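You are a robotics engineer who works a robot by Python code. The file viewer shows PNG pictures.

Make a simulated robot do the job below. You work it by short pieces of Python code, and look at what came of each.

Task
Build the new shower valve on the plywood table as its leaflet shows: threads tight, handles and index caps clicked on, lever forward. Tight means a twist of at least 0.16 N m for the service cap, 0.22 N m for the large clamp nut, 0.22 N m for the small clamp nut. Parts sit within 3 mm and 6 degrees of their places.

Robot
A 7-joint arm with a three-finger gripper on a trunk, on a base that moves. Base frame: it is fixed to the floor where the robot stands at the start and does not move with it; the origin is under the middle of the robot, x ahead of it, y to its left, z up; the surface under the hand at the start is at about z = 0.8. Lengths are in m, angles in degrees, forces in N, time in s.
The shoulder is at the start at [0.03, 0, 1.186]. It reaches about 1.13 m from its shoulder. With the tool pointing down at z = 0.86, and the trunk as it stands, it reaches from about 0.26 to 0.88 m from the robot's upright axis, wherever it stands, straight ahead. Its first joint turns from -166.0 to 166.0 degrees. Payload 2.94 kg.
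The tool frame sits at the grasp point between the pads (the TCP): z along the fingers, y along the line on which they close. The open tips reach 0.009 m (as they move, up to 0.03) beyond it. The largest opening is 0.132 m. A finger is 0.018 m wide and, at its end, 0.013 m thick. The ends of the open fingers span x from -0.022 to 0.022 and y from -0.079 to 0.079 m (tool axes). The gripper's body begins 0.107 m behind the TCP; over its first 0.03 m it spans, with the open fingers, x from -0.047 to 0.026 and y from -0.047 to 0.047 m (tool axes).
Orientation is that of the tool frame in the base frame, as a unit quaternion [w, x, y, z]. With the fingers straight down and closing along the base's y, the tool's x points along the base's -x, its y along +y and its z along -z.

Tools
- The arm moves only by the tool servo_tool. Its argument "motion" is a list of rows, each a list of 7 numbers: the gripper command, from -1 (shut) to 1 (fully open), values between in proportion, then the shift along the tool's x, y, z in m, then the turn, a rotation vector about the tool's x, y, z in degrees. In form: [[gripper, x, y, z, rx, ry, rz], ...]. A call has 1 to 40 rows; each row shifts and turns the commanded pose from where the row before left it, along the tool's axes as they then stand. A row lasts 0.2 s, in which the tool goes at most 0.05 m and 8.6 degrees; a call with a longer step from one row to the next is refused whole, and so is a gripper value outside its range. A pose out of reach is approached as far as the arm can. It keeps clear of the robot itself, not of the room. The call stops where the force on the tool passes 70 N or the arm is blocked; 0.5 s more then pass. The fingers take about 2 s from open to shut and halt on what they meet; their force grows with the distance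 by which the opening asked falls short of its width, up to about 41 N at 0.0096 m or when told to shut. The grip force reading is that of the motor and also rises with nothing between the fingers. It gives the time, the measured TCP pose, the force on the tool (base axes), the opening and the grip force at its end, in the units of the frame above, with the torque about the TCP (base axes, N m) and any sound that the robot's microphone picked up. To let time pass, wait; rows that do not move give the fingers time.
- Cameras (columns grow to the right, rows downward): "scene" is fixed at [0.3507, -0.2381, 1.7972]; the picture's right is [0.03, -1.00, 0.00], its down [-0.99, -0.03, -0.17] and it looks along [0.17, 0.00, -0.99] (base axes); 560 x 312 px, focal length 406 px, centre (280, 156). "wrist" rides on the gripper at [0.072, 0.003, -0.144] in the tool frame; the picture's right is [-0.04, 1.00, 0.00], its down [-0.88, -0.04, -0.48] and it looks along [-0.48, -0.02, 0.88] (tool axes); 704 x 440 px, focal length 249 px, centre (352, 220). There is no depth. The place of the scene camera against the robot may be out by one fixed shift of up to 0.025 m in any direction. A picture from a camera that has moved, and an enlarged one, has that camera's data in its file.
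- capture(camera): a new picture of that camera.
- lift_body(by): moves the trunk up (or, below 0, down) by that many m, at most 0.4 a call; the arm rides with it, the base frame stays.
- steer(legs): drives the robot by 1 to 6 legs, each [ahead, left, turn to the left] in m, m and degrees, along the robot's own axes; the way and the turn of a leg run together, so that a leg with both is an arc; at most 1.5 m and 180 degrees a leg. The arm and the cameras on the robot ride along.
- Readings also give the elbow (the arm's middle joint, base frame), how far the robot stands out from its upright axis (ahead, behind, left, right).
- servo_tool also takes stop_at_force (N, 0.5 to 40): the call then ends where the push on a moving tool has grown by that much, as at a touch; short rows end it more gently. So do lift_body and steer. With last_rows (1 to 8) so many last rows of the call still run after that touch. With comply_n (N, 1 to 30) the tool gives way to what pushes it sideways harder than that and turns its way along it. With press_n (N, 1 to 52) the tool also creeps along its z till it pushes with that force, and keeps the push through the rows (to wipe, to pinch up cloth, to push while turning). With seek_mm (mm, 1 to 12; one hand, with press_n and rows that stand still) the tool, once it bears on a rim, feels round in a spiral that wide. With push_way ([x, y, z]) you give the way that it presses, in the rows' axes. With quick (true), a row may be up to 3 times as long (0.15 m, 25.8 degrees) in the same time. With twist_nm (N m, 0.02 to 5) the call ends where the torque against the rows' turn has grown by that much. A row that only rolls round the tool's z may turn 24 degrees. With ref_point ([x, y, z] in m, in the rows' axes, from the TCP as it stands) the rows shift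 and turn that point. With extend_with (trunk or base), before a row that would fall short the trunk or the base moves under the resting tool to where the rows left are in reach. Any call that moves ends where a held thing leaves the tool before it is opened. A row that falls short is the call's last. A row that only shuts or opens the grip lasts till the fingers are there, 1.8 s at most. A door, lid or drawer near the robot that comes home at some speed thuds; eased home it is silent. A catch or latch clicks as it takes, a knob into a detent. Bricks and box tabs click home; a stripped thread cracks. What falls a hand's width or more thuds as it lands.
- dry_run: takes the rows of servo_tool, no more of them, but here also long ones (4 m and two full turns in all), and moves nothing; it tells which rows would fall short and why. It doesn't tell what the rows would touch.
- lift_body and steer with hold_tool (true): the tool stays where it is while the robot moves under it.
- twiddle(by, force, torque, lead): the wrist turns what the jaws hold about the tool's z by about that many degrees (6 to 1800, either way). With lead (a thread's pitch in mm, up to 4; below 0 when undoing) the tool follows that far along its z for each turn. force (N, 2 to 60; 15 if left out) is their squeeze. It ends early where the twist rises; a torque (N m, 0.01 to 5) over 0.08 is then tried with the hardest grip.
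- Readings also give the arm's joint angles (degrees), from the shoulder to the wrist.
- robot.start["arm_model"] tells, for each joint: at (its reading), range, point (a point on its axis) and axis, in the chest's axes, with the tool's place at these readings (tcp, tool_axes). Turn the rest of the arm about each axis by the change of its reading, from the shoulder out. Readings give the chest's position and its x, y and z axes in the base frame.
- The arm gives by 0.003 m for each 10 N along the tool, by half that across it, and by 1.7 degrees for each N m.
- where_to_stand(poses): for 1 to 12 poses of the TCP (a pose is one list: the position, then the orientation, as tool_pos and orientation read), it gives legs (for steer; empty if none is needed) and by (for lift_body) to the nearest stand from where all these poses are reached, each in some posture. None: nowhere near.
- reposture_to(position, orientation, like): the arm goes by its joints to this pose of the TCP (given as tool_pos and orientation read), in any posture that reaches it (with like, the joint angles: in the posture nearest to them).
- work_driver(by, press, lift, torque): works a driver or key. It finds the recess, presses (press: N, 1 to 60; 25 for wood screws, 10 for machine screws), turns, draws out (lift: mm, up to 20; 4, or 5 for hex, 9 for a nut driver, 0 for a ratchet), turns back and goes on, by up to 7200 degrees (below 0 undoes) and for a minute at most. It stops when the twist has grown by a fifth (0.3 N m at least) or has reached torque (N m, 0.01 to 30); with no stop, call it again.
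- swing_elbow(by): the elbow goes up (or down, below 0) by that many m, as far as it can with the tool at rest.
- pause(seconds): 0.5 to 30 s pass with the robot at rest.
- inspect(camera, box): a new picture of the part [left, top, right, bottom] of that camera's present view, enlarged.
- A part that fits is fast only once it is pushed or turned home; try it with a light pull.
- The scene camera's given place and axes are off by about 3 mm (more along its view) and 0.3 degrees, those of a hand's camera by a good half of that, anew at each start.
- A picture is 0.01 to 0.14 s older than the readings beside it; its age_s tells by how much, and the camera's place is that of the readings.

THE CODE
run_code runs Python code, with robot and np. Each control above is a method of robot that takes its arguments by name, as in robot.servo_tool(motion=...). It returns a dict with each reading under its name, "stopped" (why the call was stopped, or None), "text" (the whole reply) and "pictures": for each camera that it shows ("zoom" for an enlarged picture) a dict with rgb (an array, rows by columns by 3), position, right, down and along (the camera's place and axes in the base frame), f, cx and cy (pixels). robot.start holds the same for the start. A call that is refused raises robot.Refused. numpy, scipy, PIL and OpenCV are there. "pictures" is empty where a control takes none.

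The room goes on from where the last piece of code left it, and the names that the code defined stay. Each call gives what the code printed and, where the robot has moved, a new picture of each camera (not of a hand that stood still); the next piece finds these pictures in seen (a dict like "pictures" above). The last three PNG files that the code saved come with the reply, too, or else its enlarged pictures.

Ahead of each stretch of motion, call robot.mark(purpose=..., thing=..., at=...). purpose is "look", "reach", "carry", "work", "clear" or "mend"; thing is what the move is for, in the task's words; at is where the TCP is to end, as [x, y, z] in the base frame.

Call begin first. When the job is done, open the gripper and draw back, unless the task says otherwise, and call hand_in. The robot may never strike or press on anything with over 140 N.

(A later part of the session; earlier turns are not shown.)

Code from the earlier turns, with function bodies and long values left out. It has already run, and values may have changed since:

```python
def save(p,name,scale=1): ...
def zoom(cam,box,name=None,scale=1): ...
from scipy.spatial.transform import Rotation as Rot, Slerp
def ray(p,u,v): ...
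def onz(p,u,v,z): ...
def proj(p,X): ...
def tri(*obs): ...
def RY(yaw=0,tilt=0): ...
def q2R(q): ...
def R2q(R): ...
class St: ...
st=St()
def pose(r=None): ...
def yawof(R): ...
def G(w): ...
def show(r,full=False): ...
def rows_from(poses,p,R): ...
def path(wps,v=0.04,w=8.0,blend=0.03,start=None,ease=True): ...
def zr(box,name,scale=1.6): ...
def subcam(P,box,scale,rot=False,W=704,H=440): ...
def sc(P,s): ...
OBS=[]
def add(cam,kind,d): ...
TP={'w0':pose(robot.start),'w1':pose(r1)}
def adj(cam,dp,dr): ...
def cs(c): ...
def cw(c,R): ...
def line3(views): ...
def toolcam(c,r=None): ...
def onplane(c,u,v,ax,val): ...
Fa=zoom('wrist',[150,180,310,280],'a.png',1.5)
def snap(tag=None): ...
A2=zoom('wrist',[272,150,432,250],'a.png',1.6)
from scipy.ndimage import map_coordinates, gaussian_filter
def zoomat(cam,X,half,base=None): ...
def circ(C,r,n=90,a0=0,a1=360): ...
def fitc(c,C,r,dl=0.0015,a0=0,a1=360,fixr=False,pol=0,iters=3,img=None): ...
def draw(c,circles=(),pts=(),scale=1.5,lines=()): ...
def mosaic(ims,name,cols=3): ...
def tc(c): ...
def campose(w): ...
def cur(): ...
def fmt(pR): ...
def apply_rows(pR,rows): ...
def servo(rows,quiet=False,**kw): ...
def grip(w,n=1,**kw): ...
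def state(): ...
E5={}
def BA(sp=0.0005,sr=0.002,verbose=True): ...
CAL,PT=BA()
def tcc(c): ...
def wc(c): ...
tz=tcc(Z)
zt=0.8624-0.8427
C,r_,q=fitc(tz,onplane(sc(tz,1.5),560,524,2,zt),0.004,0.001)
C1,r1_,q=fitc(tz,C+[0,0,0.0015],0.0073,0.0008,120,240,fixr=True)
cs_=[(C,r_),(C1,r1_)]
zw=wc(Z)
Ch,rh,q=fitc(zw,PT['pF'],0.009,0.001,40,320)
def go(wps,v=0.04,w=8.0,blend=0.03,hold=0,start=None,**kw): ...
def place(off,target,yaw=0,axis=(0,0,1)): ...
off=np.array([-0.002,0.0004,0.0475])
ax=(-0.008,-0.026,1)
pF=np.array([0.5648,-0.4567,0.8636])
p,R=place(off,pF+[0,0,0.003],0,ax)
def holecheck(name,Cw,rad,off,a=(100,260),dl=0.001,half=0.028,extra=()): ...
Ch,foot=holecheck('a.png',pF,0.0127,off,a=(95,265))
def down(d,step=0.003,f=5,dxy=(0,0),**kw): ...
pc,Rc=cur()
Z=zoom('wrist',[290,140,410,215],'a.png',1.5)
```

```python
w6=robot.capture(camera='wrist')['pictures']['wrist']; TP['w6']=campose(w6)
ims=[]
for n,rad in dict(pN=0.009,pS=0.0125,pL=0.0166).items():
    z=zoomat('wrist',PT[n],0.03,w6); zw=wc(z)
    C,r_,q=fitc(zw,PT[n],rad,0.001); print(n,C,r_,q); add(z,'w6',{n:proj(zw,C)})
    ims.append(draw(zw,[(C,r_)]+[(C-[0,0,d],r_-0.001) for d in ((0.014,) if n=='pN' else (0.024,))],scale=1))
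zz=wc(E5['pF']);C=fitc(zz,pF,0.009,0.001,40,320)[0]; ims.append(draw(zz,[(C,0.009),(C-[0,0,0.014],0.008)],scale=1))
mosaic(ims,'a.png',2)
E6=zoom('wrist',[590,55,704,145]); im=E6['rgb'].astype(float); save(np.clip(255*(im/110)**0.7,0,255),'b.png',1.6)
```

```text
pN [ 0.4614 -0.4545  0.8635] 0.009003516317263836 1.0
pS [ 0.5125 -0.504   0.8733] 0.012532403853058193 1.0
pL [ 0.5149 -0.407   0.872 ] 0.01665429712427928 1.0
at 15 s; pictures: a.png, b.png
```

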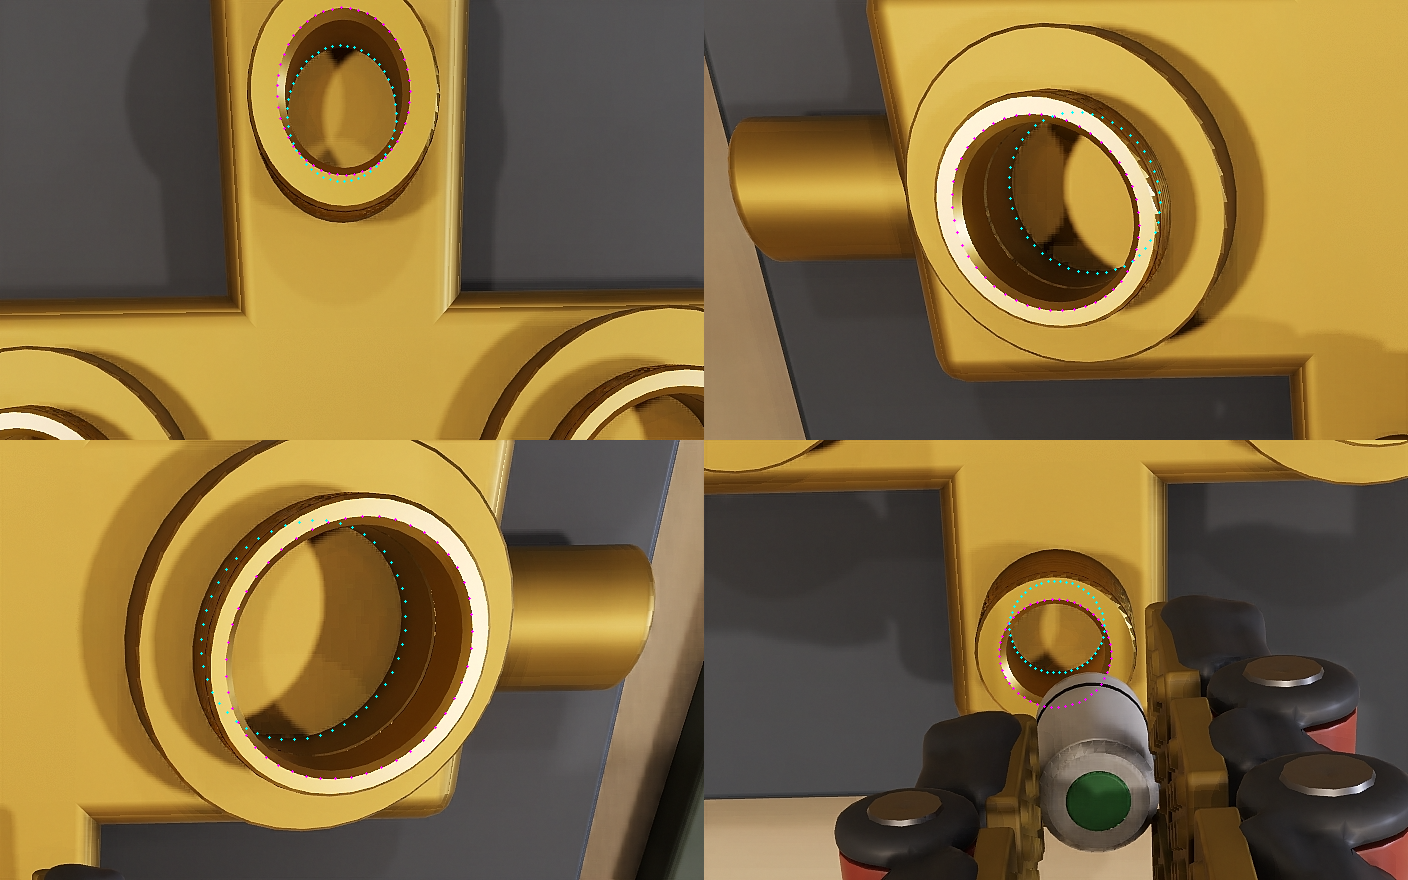

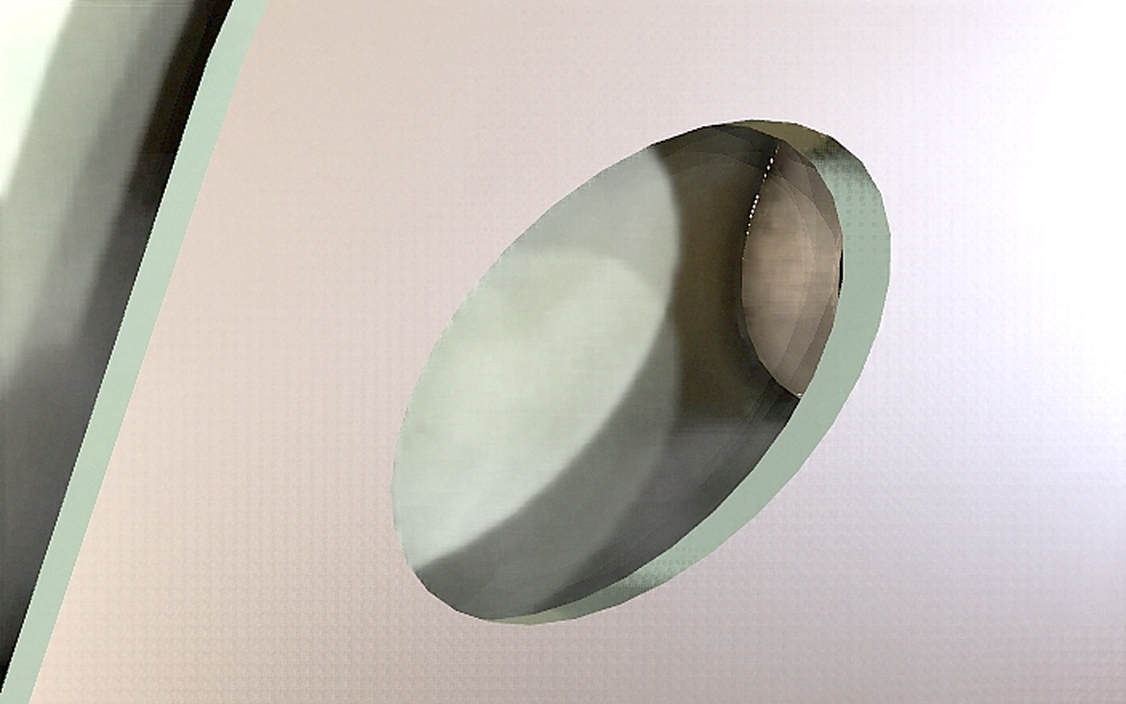

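```python
def release(w,up=0.03,relief=0.0):
    rows=[]
    if relief: rows.append([st.g,0,0,-relief,0,0,0])
    rows.append([G(w),0,0,0,0,0,0])
    return servo(rows)
robot.mark(purpose="clear",thing="first check valve",at=[0.564,-0.458,0.95])
release(0.030,relief=0.002)
pc,Rc=cur()
cvB=PT['cvB']
robot.mark(purpose="reach",thing="second check valve",at=[cvB[0],cvB[1],0.862])
go([(pc+[0,0,0.06],Rc,None),([0.69,-0.10,0.965],RY(-55),None),([cvB[0],cvB[1],0.93],RY(-60),None),([cvB[0],cvB[1],0.893],RY(-60),None)],hold=2)
state()
w7=robot.capture(camera='wrist')['pictures']['wrist']; TP['w7']=campose(w7)
z=zoomat('wrist',cvB,0.03,w7); zw=wc(z); C,r_,q=fitc(zw,cvB,0.0039,0.002); print(C,r_,q); add(z,'w7',{'cvB':proj(zw,C)})
save(draw(zw,[(C,r_)],[cvB]),'a.png')
zoom('scene',[340,110,410,190],'b.png',2);
```

```text
t=15.9 p=[ 0.564  -0.4582  0.8963] yaw=0.5 z=[-0.0041  0.03   -0.9995] F=[-0.5, 0.2, 0.2] T=[0.0, 0.02, 0.0] gap=0.0304 gf=0.1 j=[41.2, 41.8, 22.0, 68.1, 1.6, 49.0, -42.6] stop=None {"joints allow a turn about the tool's z of": [210.0, -130.0]}
t=20.2 p=[ 0.7198 -0.0357  0.8943] yaw=-60.3 z=[ 0.0035 -0.002  -1.    ] F=[-0.7, -0.3, 0.3] T=[0.0, -0.02, -0.03] gap=0.0304 gf=0.0 j=[3.0, 38.8, 24.3, 71.1, -0.1, 45.3, 57.4] stop=None {'mean force': [-0.1, -0.13, -0.15], "joints allow a turn about the tool's z of": [110.0, -230.0]}
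cmd [ 0.7181 -0.0349  0.893 ] yaw=-60.00 z=[-0. -0.] | cam [ 0.7186 -0.0365  0.8931] yaw=-60.33 z=[ 0.0008 -0.    ]
[ 0.7175 -0.0356  0.8427] 0.003958211480997419 1.0
at 20 s; pictures: scene, wrist, a.png, b.png
```

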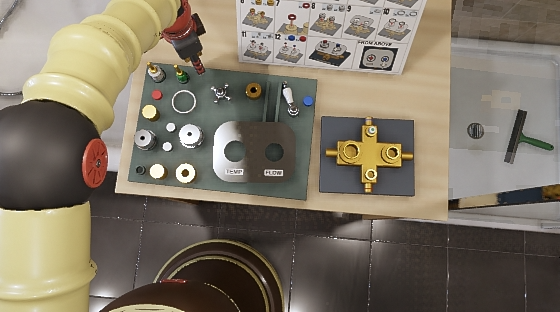

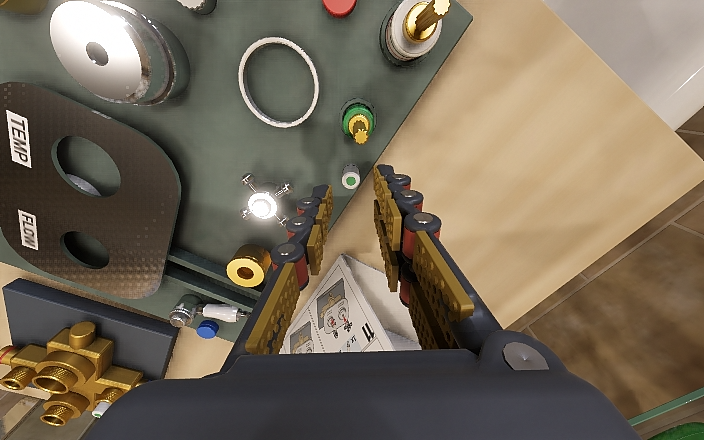

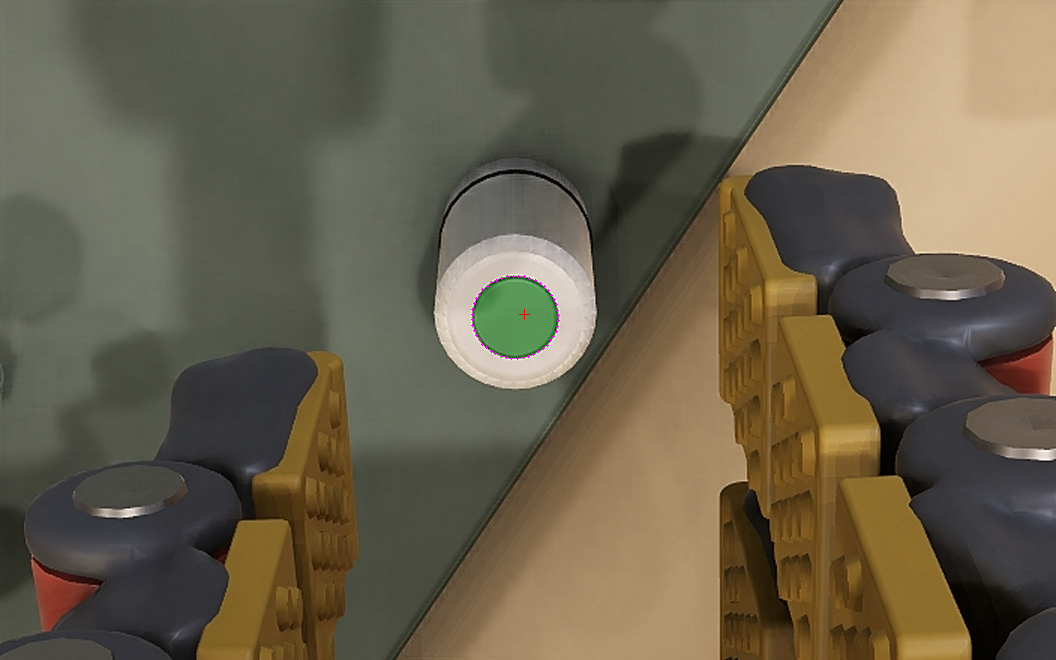

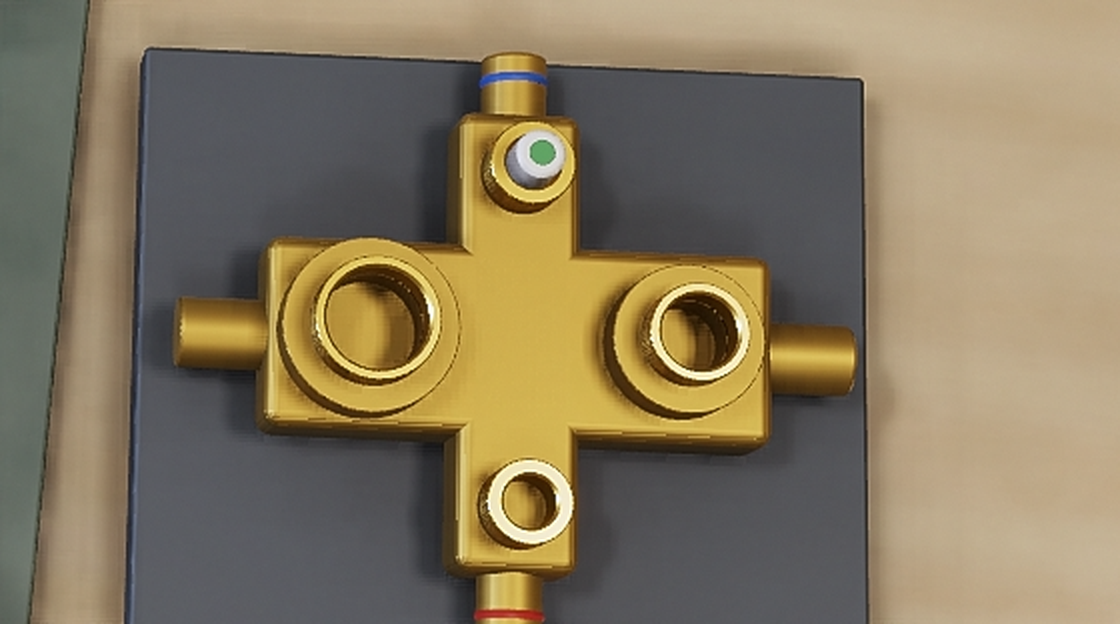

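```python
def bright(p,top=110,g=0.7): return np.clip(255*(np.asarray(p['rgb'],float)/top)**g,0,255)
H1=zoom('wrist',[20,125,160,280]); save(bright(H1,150),'a.png',1.6)
H2=zoom('wrist',[220,0,480,240],'b.png',1.8)
H3=zoom('wrist',[0,230,300,440],'c.png',1.8)
```

```text
at 20 s; pictures: a.png, b.png, c.png
```

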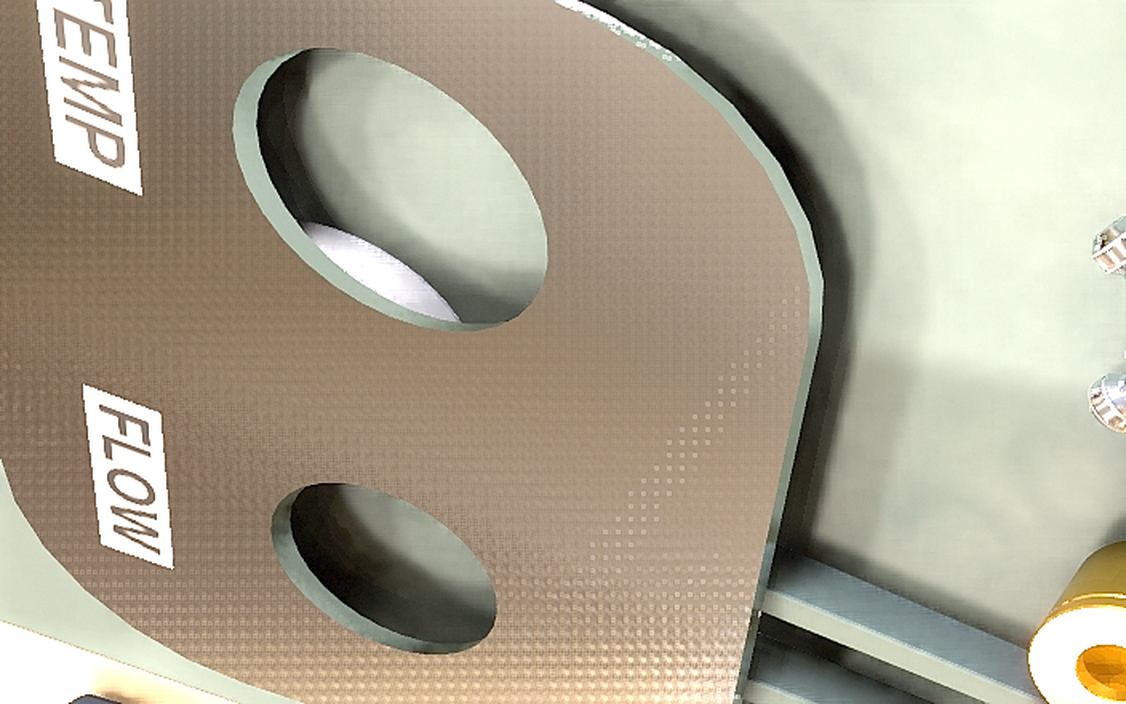

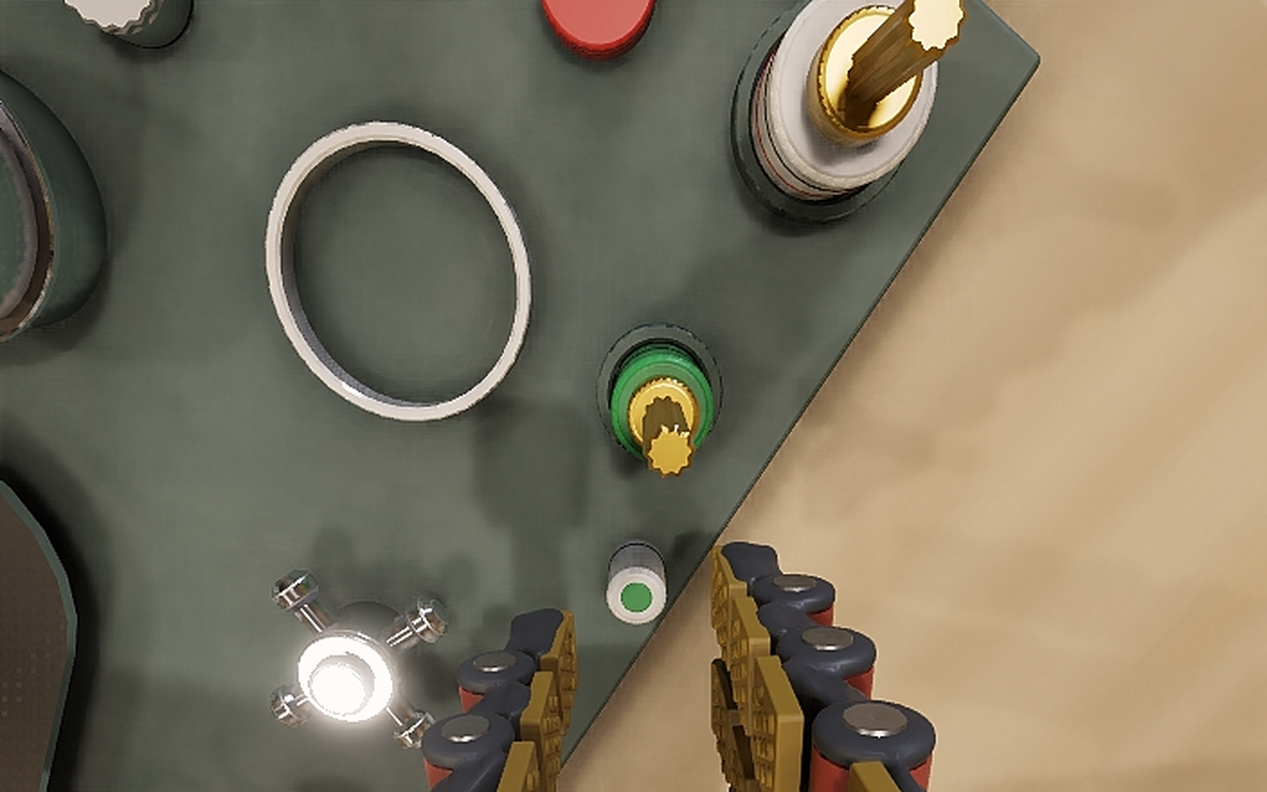

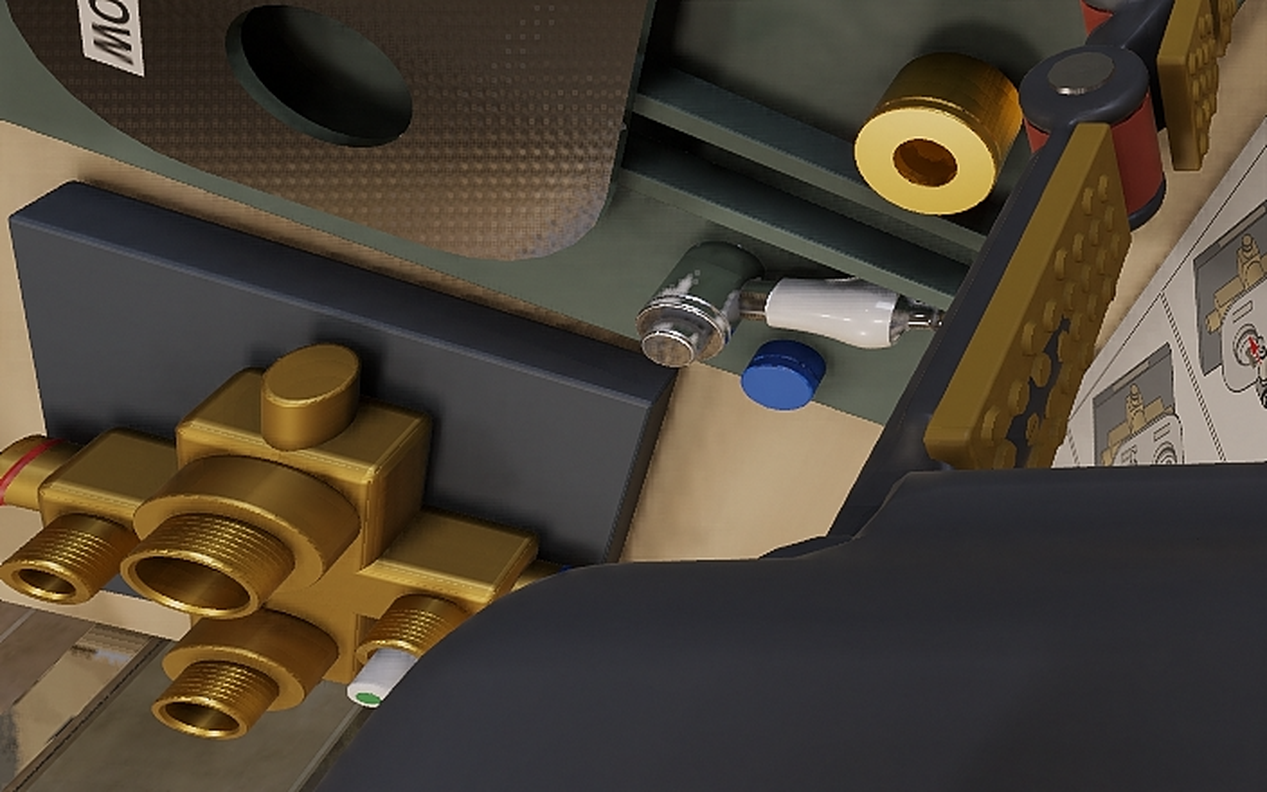

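```python
add(sc(H2,1.8),'w7',dict(gtip=(669,453),wtip=(936,19),cross=(339,686)))
add(sc(H3,1.8),'w7',dict(nutS=(925,162),lever=(667,349),blue=(778,384),boardFL=(652,404),pL=(190,585),pS=(201,715),pN=(48,582)))
z=zoomat('wrist',PT['slvL'],0.04,w7); zw=wc(z); C,r_,q=fitc(zw,PT['slvL'],0.0058,0.001); print(C,r_,q); add(z,'w7',{'slvL':proj(zw,C)})
save(draw(zw,[(C,r_)],[PT['slvL']]),'a.png')
# scene rims, fitted
Sv=zoom('scene',[335,115,415,190])
OBS[:]=[o for o in OBS if not(o[2]=='s' and o[0] in('pN','pS','pL'))]
for n,rad in dict(pN=0.009,pS=0.0125,pL=0.0166).items():
    c=cs(Sv); C,r_,q=fitc(c,PT[n],rad,0.0012); print(n,C,r_,q); add(Sv,'s',{n:proj(c,C)})
CAL,PT=BA()
```

```text
[ 0.5473 -0.0267  0.8631] 0.0059259995663965915 1.0
pN [ 0.461  -0.454   0.8635] 0.00880419455781125 0.95
pS [ 0.5118 -0.5032  0.8733] 0.012316005974115673 0.9500000000000001
pL [ 0.5143 -0.4075  0.872 ] 0.016355747872827446 0.925
cost 56.4664720433509 n 320
scene [-0.0093 -0.0072  0.0054  0.0005  0.     -0.0033] [0.0029 0.0032 0.0021 0.003  0.0029 0.0018]
wrist [ 0.0002  0.0002  0.0007 -0.0009 -0.0054  0.0011] [0.0008 0.0008 0.0014 0.0014 0.0021 0.0018]
['w0', 'w1', 'w2', 'w3', 'w4', 'w5', 'w6', 'w7']
[[ 0.0001 -0.0002  0.0002 -0.0003 -0.0004  0.0002]
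 [ 0.0001 -0.0004  0.0004  0.0016 -0.0004  0.0009]
 [ 0.0014 -0.0002 -0.0003 -0.0021 -0.0012 -0.0008]
 [-0.0002  0.0001 -0.0002 -0.0012  0.0002  0.0003]
 [-0.0013 -0.0002 -0.0002  0.0003  0.0009  0.0004]
 [ 0.0002  0.0003  0.0001  0.0003 -0.0008 -0.0009]
 [-0.0003  0.0004 -0.0001  0.0012  0.0005 -0.0002]
 [ 0.0001  0.0001  0.0001 -0.0002 -0.0005  0.0002]]
blue [ 0.647  -0.3085  0.825 ] [0.8 1.7 1.1 1.8 1.1 2.  0.4 0.9]
boardFL [ 0.6091 -0.3434  0.8223] [0.6 1.6 2.  0.7 0.7 0.4]
boardFR [ 0.6039 -0.571   0.8213] [0. 0.]
capF [0.6034 0.078  0.8483] [2.  1.3 0.2]
capN [0.4591 0.0498 0.846 ] [0.6 0.4]
cross [ 0.6594 -0.0907  0.8462] [1.6 0.8 1.1 1.9 0.7 0.5 2.4]
cvA [ 0.6147 -0.1829  0.8421] [2.1 0.8 0.1 0.4 0.3 0.9]
cvB [ 0.7174 -0.035   0.842 ] [0.5 0.6 1.  0.4 0.5 0.6 0.4]
filF [0.5704 0.0282 0.8304] [0.1 0.2]
filN [0.5219 0.0344 0.8292] [1.6 1.3 0.2]
gtip [0.7016 0.0078 0.8983] [0.4 1.  0.9 1.3 0.6 0.1]
holder [0.4644 0.0994 0.8219] [0.4 0.3]
holeL [ 0.5133 -0.1317  0.832 ] [0.2 0.2]
holeS [ 0.5128 -0.2267  0.8326] [0.2 1.2 0.5 0.2]
lever [ 0.6183 -0.272   0.8467] [5.8 2.6 1.3 0.8 0.1 0.6 2.1 1.3]
matFR [ 0.7064 -0.3317  0.8151] [1.4 0.3 1.3 1.3 0.8 0.6]
matNL [0.4376 0.1306 0.8117] [1.6 0.9]
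matNR [ 0.4012 -0.3069  0.8059] [0.2 0.8]
nutL [ 0.4569 -0.0165  0.84  ] [0.7 0.5]
nutS [ 0.6665 -0.1722  0.8407] [0.7 0.4 0.6 0.5 1.3 0.4 0.4 0.2]
pF [ 0.5643 -0.4563  0.8641] [1.8 0.2 0.3]
pL [ 0.5134 -0.4073  0.8749] [0.5 2.4 0.3 0.4 0.4]
pN [ 0.4606 -0.4539  0.8644] [0.3 0.4 1.9 0.3]
pS [ 0.5112 -0.5029  0.8745] [0.3 0.2 0.5 1.1 0.3]
railL [ 0.6944 -0.2085  0.8291] [0.5 0.3 0.1 0.7 0.4 0.6 0.5]
railR [ 0.692  -0.2379  0.8286] [0.9 0.9 0.2]
red [0.6547 0.0708 0.8251] [2.2 0.4 2.4 1. ]
slvL [ 0.5469 -0.0262  0.8626] [0.3 0.7 2.3 0.8 0.1]
slvS [0.5351 0.0841 0.8632] [0.2 0.2]
wtip [0.7069 0.0721 0.8981] [1.1 0.8 0.7 0.1]
at 20 s; pictures: a.png
```

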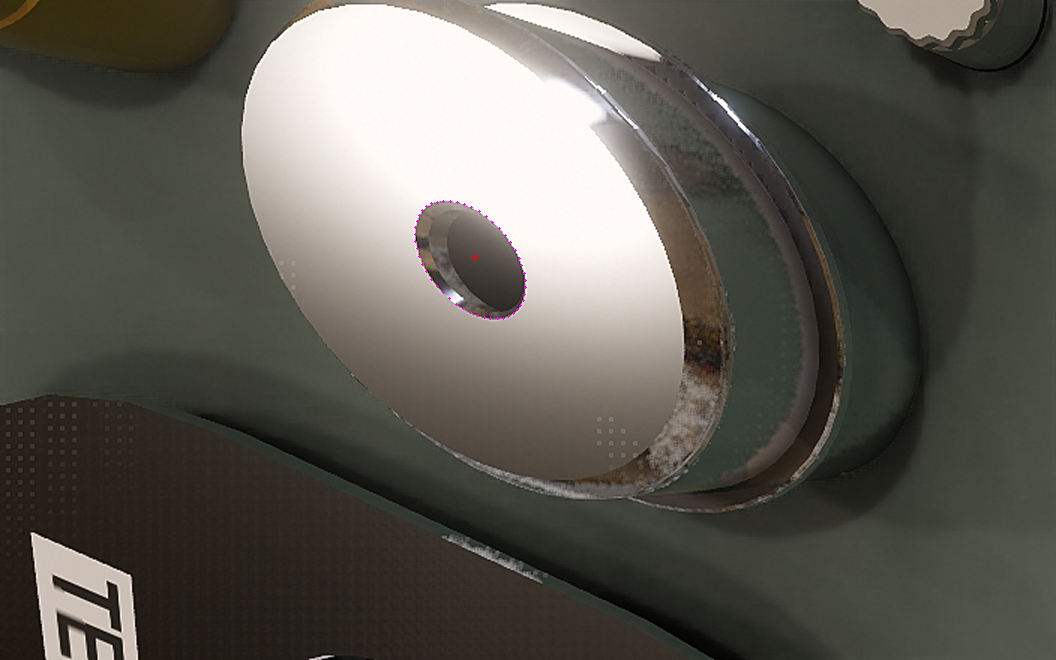

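```python
GC=np.array([0.0,0.0010,0.0])
def locate(X,rad,dl=0.0015,half=0.03,a=(0,360),name=None,fixr=False):
    z=zoomat('wrist',X,half); zw=wc(z); C,r_,q=fitc(zw,X,rad,dl,*a,fixr=fixr); print('located',C,round(r_,4),round(q,2))
    if name: save(draw(zw,[(C,r_)],[X]),name)
    return C
def grasp_pose(C,yaw,ztcp):
    R=RY(yaw); p=np.array([C[0],C[1],ztcp])-R.apply(GC); return p,R
C=locate(PT['cvB'],0.0039)
p,R=grasp_pose(C,-60,0.861)
go([(p+[0,0,0.015],R,None),(p,R,G(0.024))],v=0.02,hold=1)
state()
grip(0.008)
state(); pg=cur()
Z=zoom('wrist',[290,140,410,215],'a.png',1.5)
```

```text
located [ 0.7173 -0.0351  0.842 ] 0.004 1.0
t=21.4 p=[ 0.7181 -0.0356  0.8596] yaw=-60.0 z=[-0.002  -0.0035 -1.    ] F=[0.8, 0.3, 0.8] T=[0.0, 0.0, -0.02] gap=0.0238 gf=0.0 j=[3.0, 41.2, 25.3, 70.2, -0.2, 43.0, 57.2] stop=None {"joints allow a turn about the tool's z of": [110.0, -230.0]}
cmd [ 0.7164 -0.0356  0.861 ] yaw=-60.00 z=[-0. -0.] | cam [ 0.7181 -0.0364  0.8593] yaw=-60.09 z=[-0.0036 -0.0022]
t=22.6 p=[ 0.7183 -0.0352  0.8592] yaw=-60.0 z=[-0.0047 -0.0042 -1.    ] F=[-0.3, 0.6, 0.0] T=[0.01, -0.01, -0.01] gap=0.0132 gf=19.1 j=[2.9, 41.3, 25.2, 70.2, -0.3, 43.1, 57.3] stop=None {'mean force': [0.13, 0.22, 0.08], "joints allow a turn about the tool's z of": [110.0, -230.0]}
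cmd [ 0.7164 -0.0356  0.861 ] yaw=-60.00 z=[-0. -0.] | cam [ 0.7183 -0.036   0.8589] yaw=-60.09 z=[-0.0047 -0.0029]
at 23 s; pictures: scene, wrist, a.png
```

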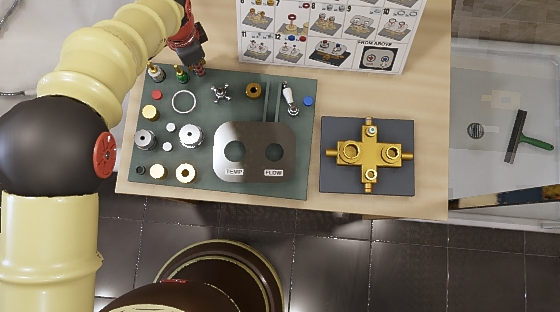

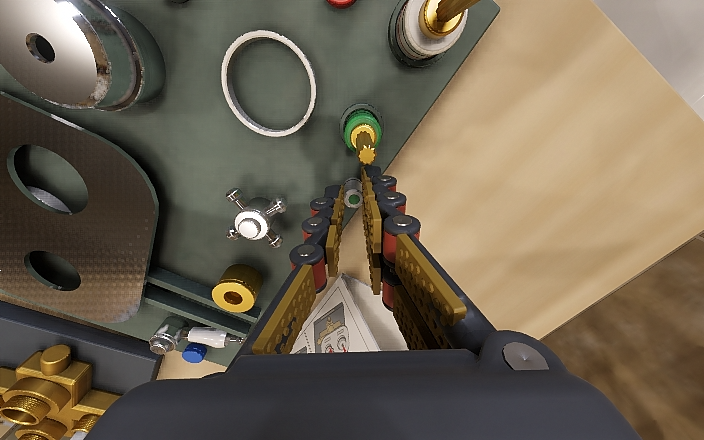

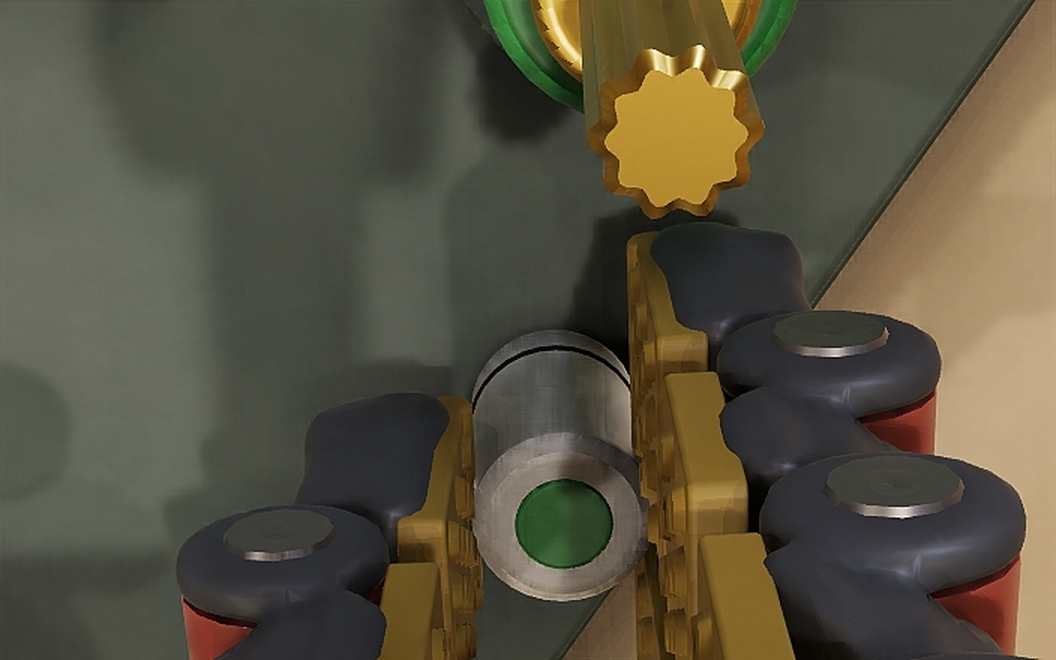

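```python
ta=tcc(sc(A2,1.6))
for n,uv in dict(cap1=(243,354),k1out=(164,378),cap2=(179,496),k2out=(86,530),cap3=(90,690),tipout=(283,275)).items(): print(n,onplane(ta,*uv,0,0.0105 if 'cap' in n else 0.009))
ta=tcc(sc(Fa,1.5))
for n,uv in dict(cap1=(394,262),k1out=(304,298),cap2=(198,441),k2out=(86,492)).items(): print('open',n,onplane(ta,*uv,0,0.0105 if 'cap' in n else 0.009))
def cvheld(Z,zt):
    tz=tcc(Z)
    C,r_,q=fitc(tz,[-0.001,0.0012,zt],0.004,0.002);print('dot',C,r_,q)
    C2,r2_,q=fitc(tz,[C[0],C[1]-0.0007,zt+0.027],0.0073,0.001,-65,65,fixr=True);print('foot',C2,q)
    return C,C2
zt=pg[0][2]-0.842
pN=PT['pN']
off=np.array([-0.001,0.0005,zt+0.028])
p,R=place(off,pN+[0,0,0.012],-60,(0,-0.02,1))
robot.mark(purpose="carry",thing="second check valve",at=list(map(float,p-[0,0,0.026])))
go([(pg[0]+[0,0,0.085],None,None),(p+[0.02,0.03,0.04],R,None),(p,R,None)],hold=3)
state()
Z=zoom('wrist',[290,140,410,215],'a.png',1.5)
C,C2=cvheld(Z,zt)
```

```text
cap1 [ 0.0105 -0.0275 -0.0033]
k1out [ 0.009  -0.0345 -0.0044]
cap2 [ 0.0105 -0.0282 -0.0289]
k2out [ 0.009  -0.035  -0.0309]
cap3 [ 0.0105 -0.029  -0.0539]
tipout [ 0.009  -0.0272  0.019 ]
open cap1 [ 0.0105 -0.0775 -0.0241]
open k1out [ 0.009  -0.084  -0.0269]
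open cap2 [ 0.0105 -0.0782 -0.0498]
open k2out [ 0.009  -0.0844 -0.0532]
t=27.3 p=[ 0.458  -0.4523  0.923 ] yaw=-59.9 z=[ 0.0187  0.0123 -0.9997] F=[-0.3, 0.9, 1.1] T=[-0.01, -0.02, -0.02] gap=0.0132 gf=19.1 j=[47.1, 27.3, 28.7, 82.3, 2.0, 41.2, 11.3] stop=None {'mean force': [0.03, 0.0, -0.18], "joints allow a turn about the tool's z of": [160.0, -180.0]}
cmd [ 0.4589 -0.4537  0.9213] yaw=-60.00 z=[0.0173 0.01  ] | cam [ 0.4596 -0.4532  0.9227] yaw=-59.84 z=[0.0163 0.0147]
dot [0.0005 0.0017 0.0169] 0.003944084906152145 0.9916666666666667
foot [0.0002 0.0011 0.0439] 0.8833333333333333
at 27 s; pictures: scene, wrist, a.png
```

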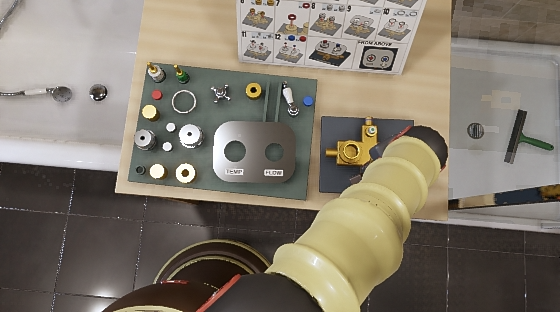

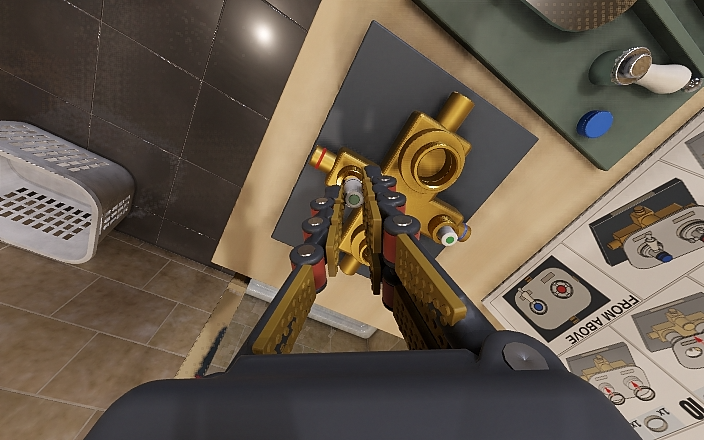

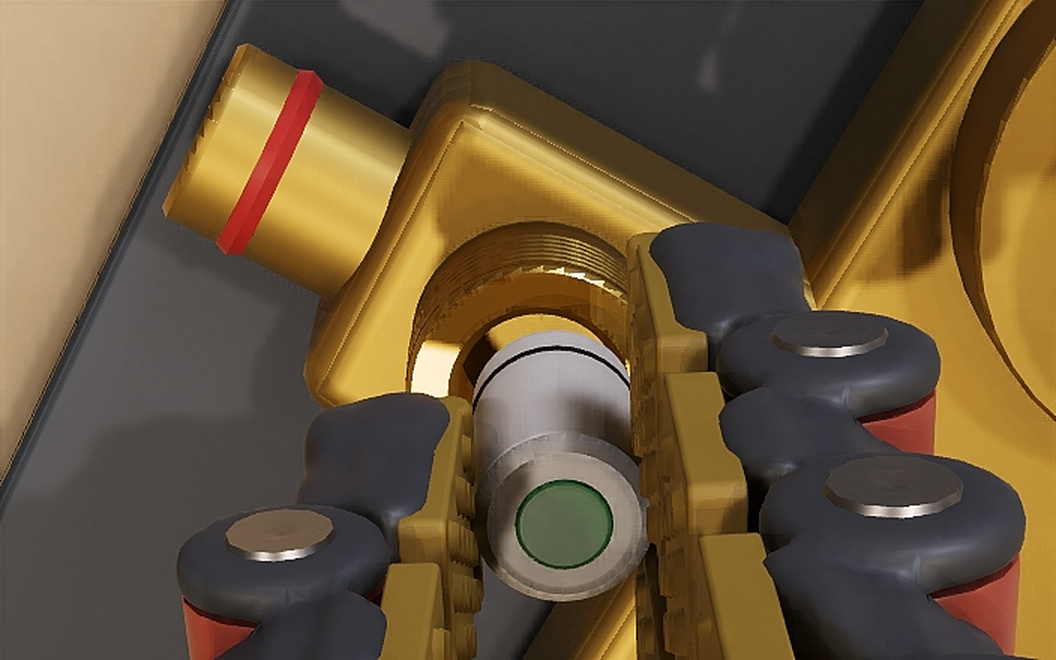

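```python
off=np.array([0.0002,0.0011,0.0449])
z=zoomat('wrist',PT['pN'],0.03); zw=wc(z)
C0=onz(wc(sc(Z,1.5)),538,392,PT['pN'][2]); print(C0)
# arc that faces the camera
def facing(c,C,h):
    a=np.degrees(np.arctan2(*(np.array(c['position'])-C)[[1,0]])); return a-h,a+h
Ch,rh,q=fitc(zw,C0,0.009,0.001,*facing(zw,C0,75),fixr=True); print(Ch,q)
CL=locate(PT['pL'],0.0164,0.002,name='b.png')
pc,Rc=cur(); foot=pc+Rc.apply(off); print('foot',foot,Ch-foot,'pL shift',CL-PT['pL'],'pN shift',Ch-PT['pN'])
save(draw(zw,[(Ch,0.009),(Ch,0.0127),(PT['pN'],0.009)]),'a.png')
```

```text
[ 0.4619 -0.4559  0.8644]
[ 0.4623 -0.457   0.8644] 0.8
located [ 0.5135 -0.4081  0.8749] 0.0167 0.45
foot [ 0.4612 -0.4518  0.8779] [ 0.0011 -0.0052 -0.0135] pL shift [ 0.0002 -0.0008  0.    ] pN shift [ 0.0017 -0.0031  0.    ]
at 27 s; pictures: b.png, a.png
```

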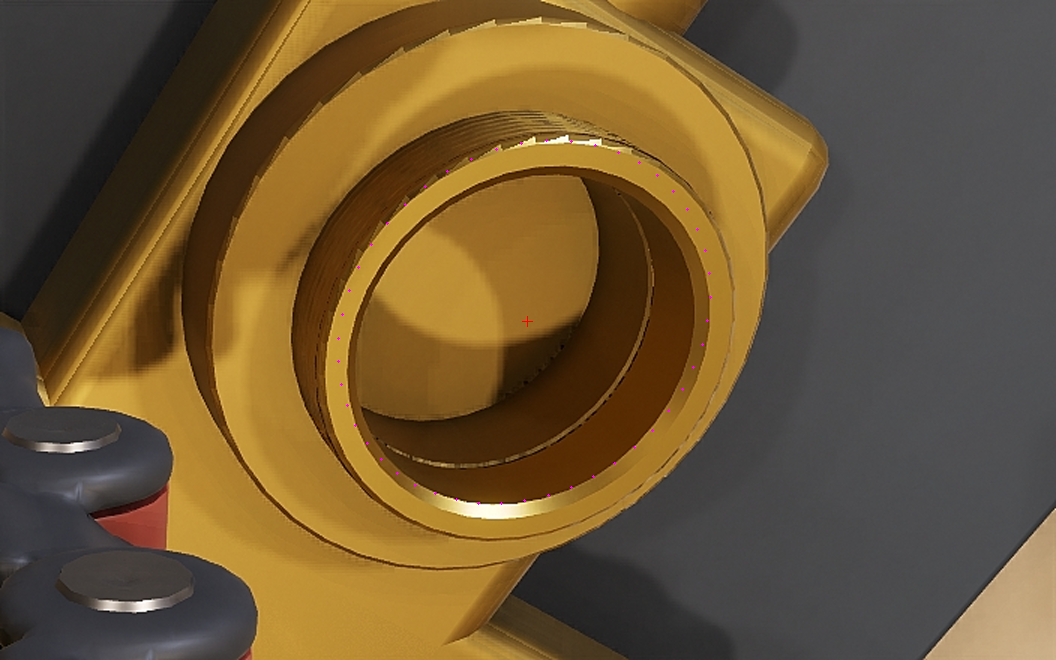

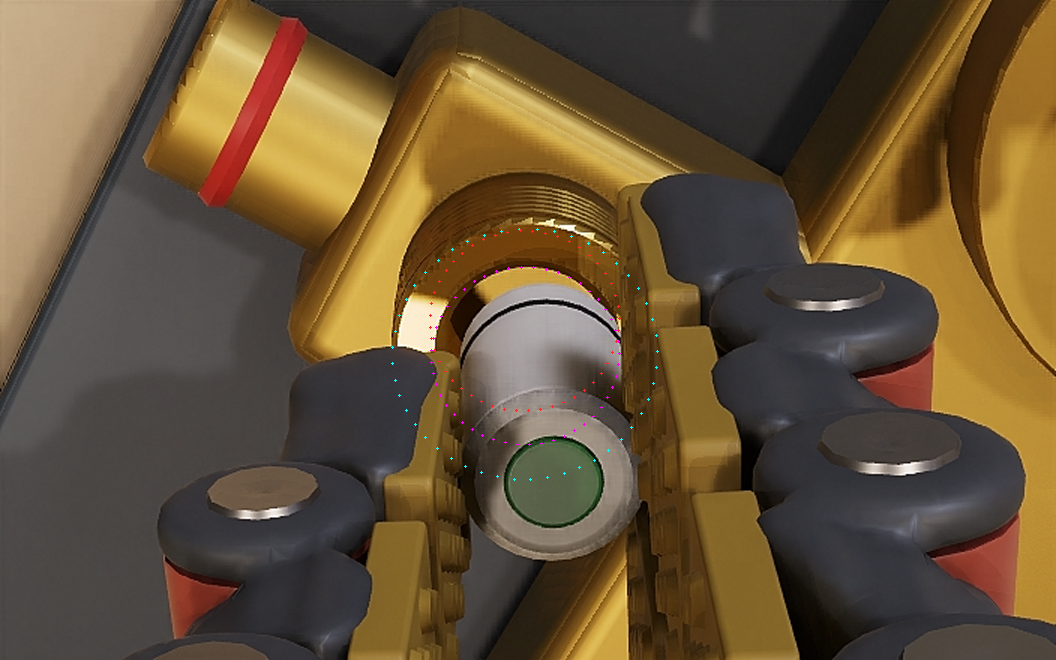

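```python
w8=robot.capture(camera='wrist')['pictures']['wrist']; print(fmt(campose(w8)), w8['age_s'])
def marks(c,names,scale):
    return draw(wc(c),pts=[PT[n] for n in names],scale=scale)
K1=zoom('wrist',[490,30,704,180]); save(marks(K1,['blue','lever','matFR','boardFL'],1.8),'a.png')
K2=zoom('wrist',[380,110,540,260]); save(draw(wc(K2),[(PT['pL'],0.0164),(PT['pF']+[0,0,0.014],0.004)],scale=1.8),'b.png')
```

```text
[ 0.4596 -0.4532  0.9227] yaw=-59.84 z=[0.0163 0.0147] 0.022
at 27 s; pictures: a.png, b.png
```

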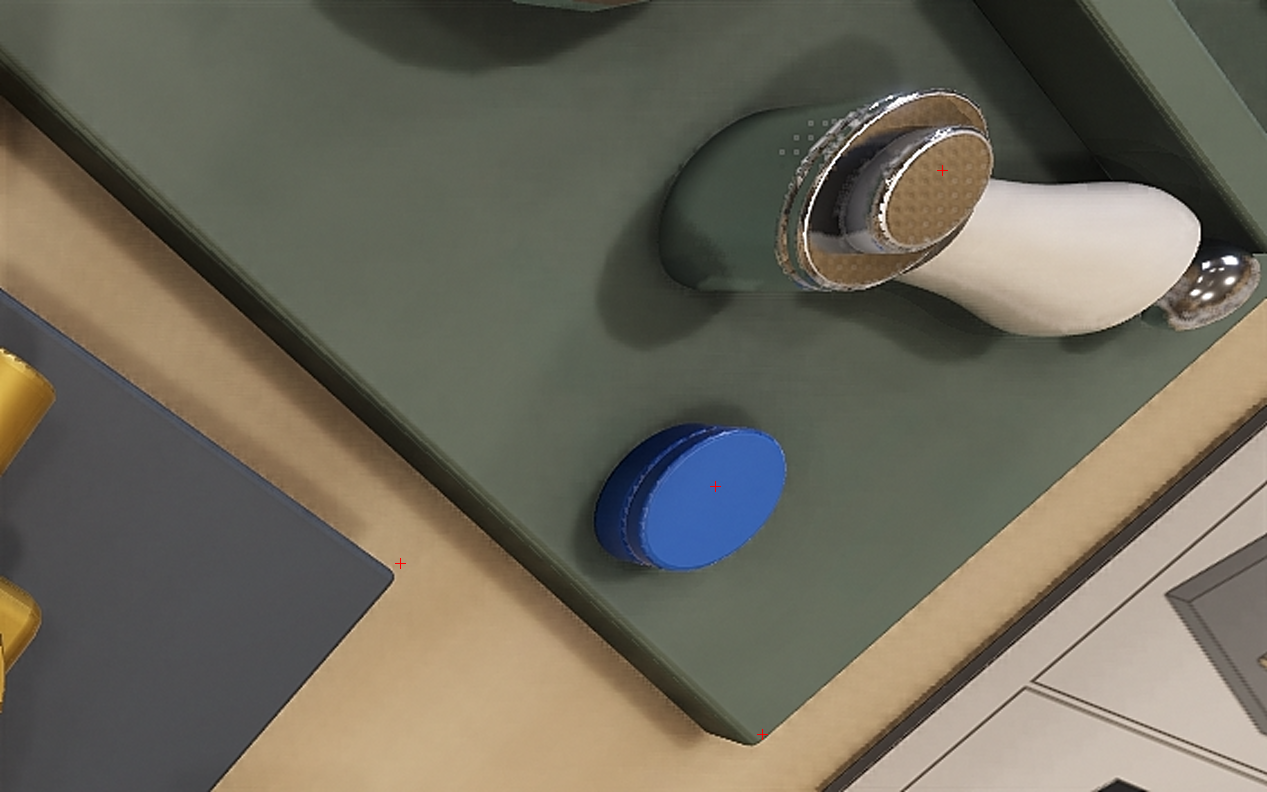

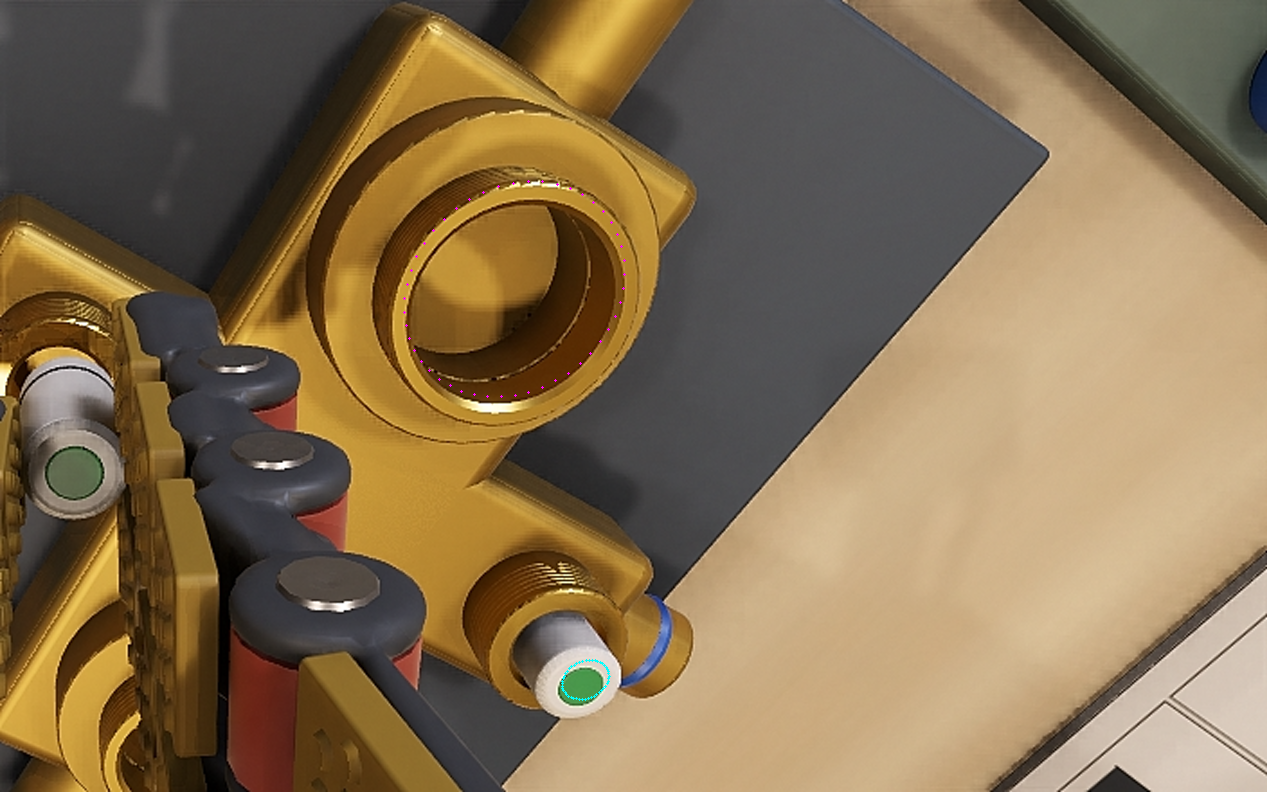

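```python
from scipy.optimize import minimize
def align(c,circles,rng=0.004,step=0.0002,clip=25,dz=False,sig=1.0):
    """circles: (C,r[,a0,a1]); returns common xy shift that puts them on edges"""
    im=gaussian_filter(np.asarray(c['rgb'],float),(sig,sig,0)); gy,gx=np.gradient(im,axis=(0,1))
    P=[];N=[]
    for ci in circles:
        C,r_=ci[:2]; a=ci[2:] if len(ci)>2 else (0,360)
        n=max(int(r_*np.radians(a[1]-a[0])/0.0005),12)
        X=circ(C,r_,n,*a); u=proj(c,X); t_=np.gradient(u,axis=0); t_/=np.linalg.norm(t_,axis=1)[:,None]
        P.append(X);N.append(np.c_[-t_[:,1],t_[:,0]])
    P=np.vstack(P);N=np.vstack(N)
    def score(d):
        u=proj(c,P+np.r_[d,np.zeros(3-len(d))]); co=[u[:,1]-.5,u[:,0]-.5]
        g=np.stack([map_coordinates(gx[...,k],co,order=1)*N[:,0]+map_coordinates(gy[...,k],co,order=1)*N[:,1] for k in range(3)],-1)
        return np.mean(np.tanh(np.linalg.norm(g,axis=1)/clip))
    gs=np.arange(-rng,rng+1e-9,step); S=np.array([[score([a,b]) for b in gs] for a in gs])
    i,j=np.unravel_index(S.argmax(),S.shape); x0=np.array([gs[i],gs[j]]+([0] if dz else []))
    s=minimize(lambda x:-score(x*1e-3),x0*1e3,method='Nelder-Mead',options=dict(xatol=0.01,fatol=1e-4,initial_simplex=x0*1e3+np.vstack([np.zeros(len(x0)),0.15*np.eye(len(x0))])))
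    return np.r_[s.x*1e-3,np.zeros(3-len(x0))],-s.fun
def shifted(circles,d): return [(np.array(c[0])+d,c[1]) for c in circles]
DZ=np.array([0,0,1.])
def portm(C,a=(0,360)): return [(C,0.009,*a),(C-0.001*DZ,0.008,*a),(C,0.0127,*a)]
m=portm(PT['pN'],facing(zw,PT['pN'],80))
d,s=align(zw,m); print(d,s)
mL=[(PT['pL'],0.0162),(PT['pL'],0.0183),(PT['pL']-0.001*DZ,0.0152)]
dL,s=align(wc(K2),mL); print(dL,s)
save(draw(zw,shifted(m,d)),'a.png'); save(draw(wc(K2),shifted(mL,dL),scale=1.8),'b.png')
Ch=PT['pN']+d; print(Ch-foot)
```

```text
[ 0.0017 -0.0024  0.    ] 0.6023216627797152
[ 0.0015 -0.002   0.    ] 0.6943498678530273
[ 0.0011 -0.0045 -0.0135]
at 27 s; pictures: a.png, b.png
```

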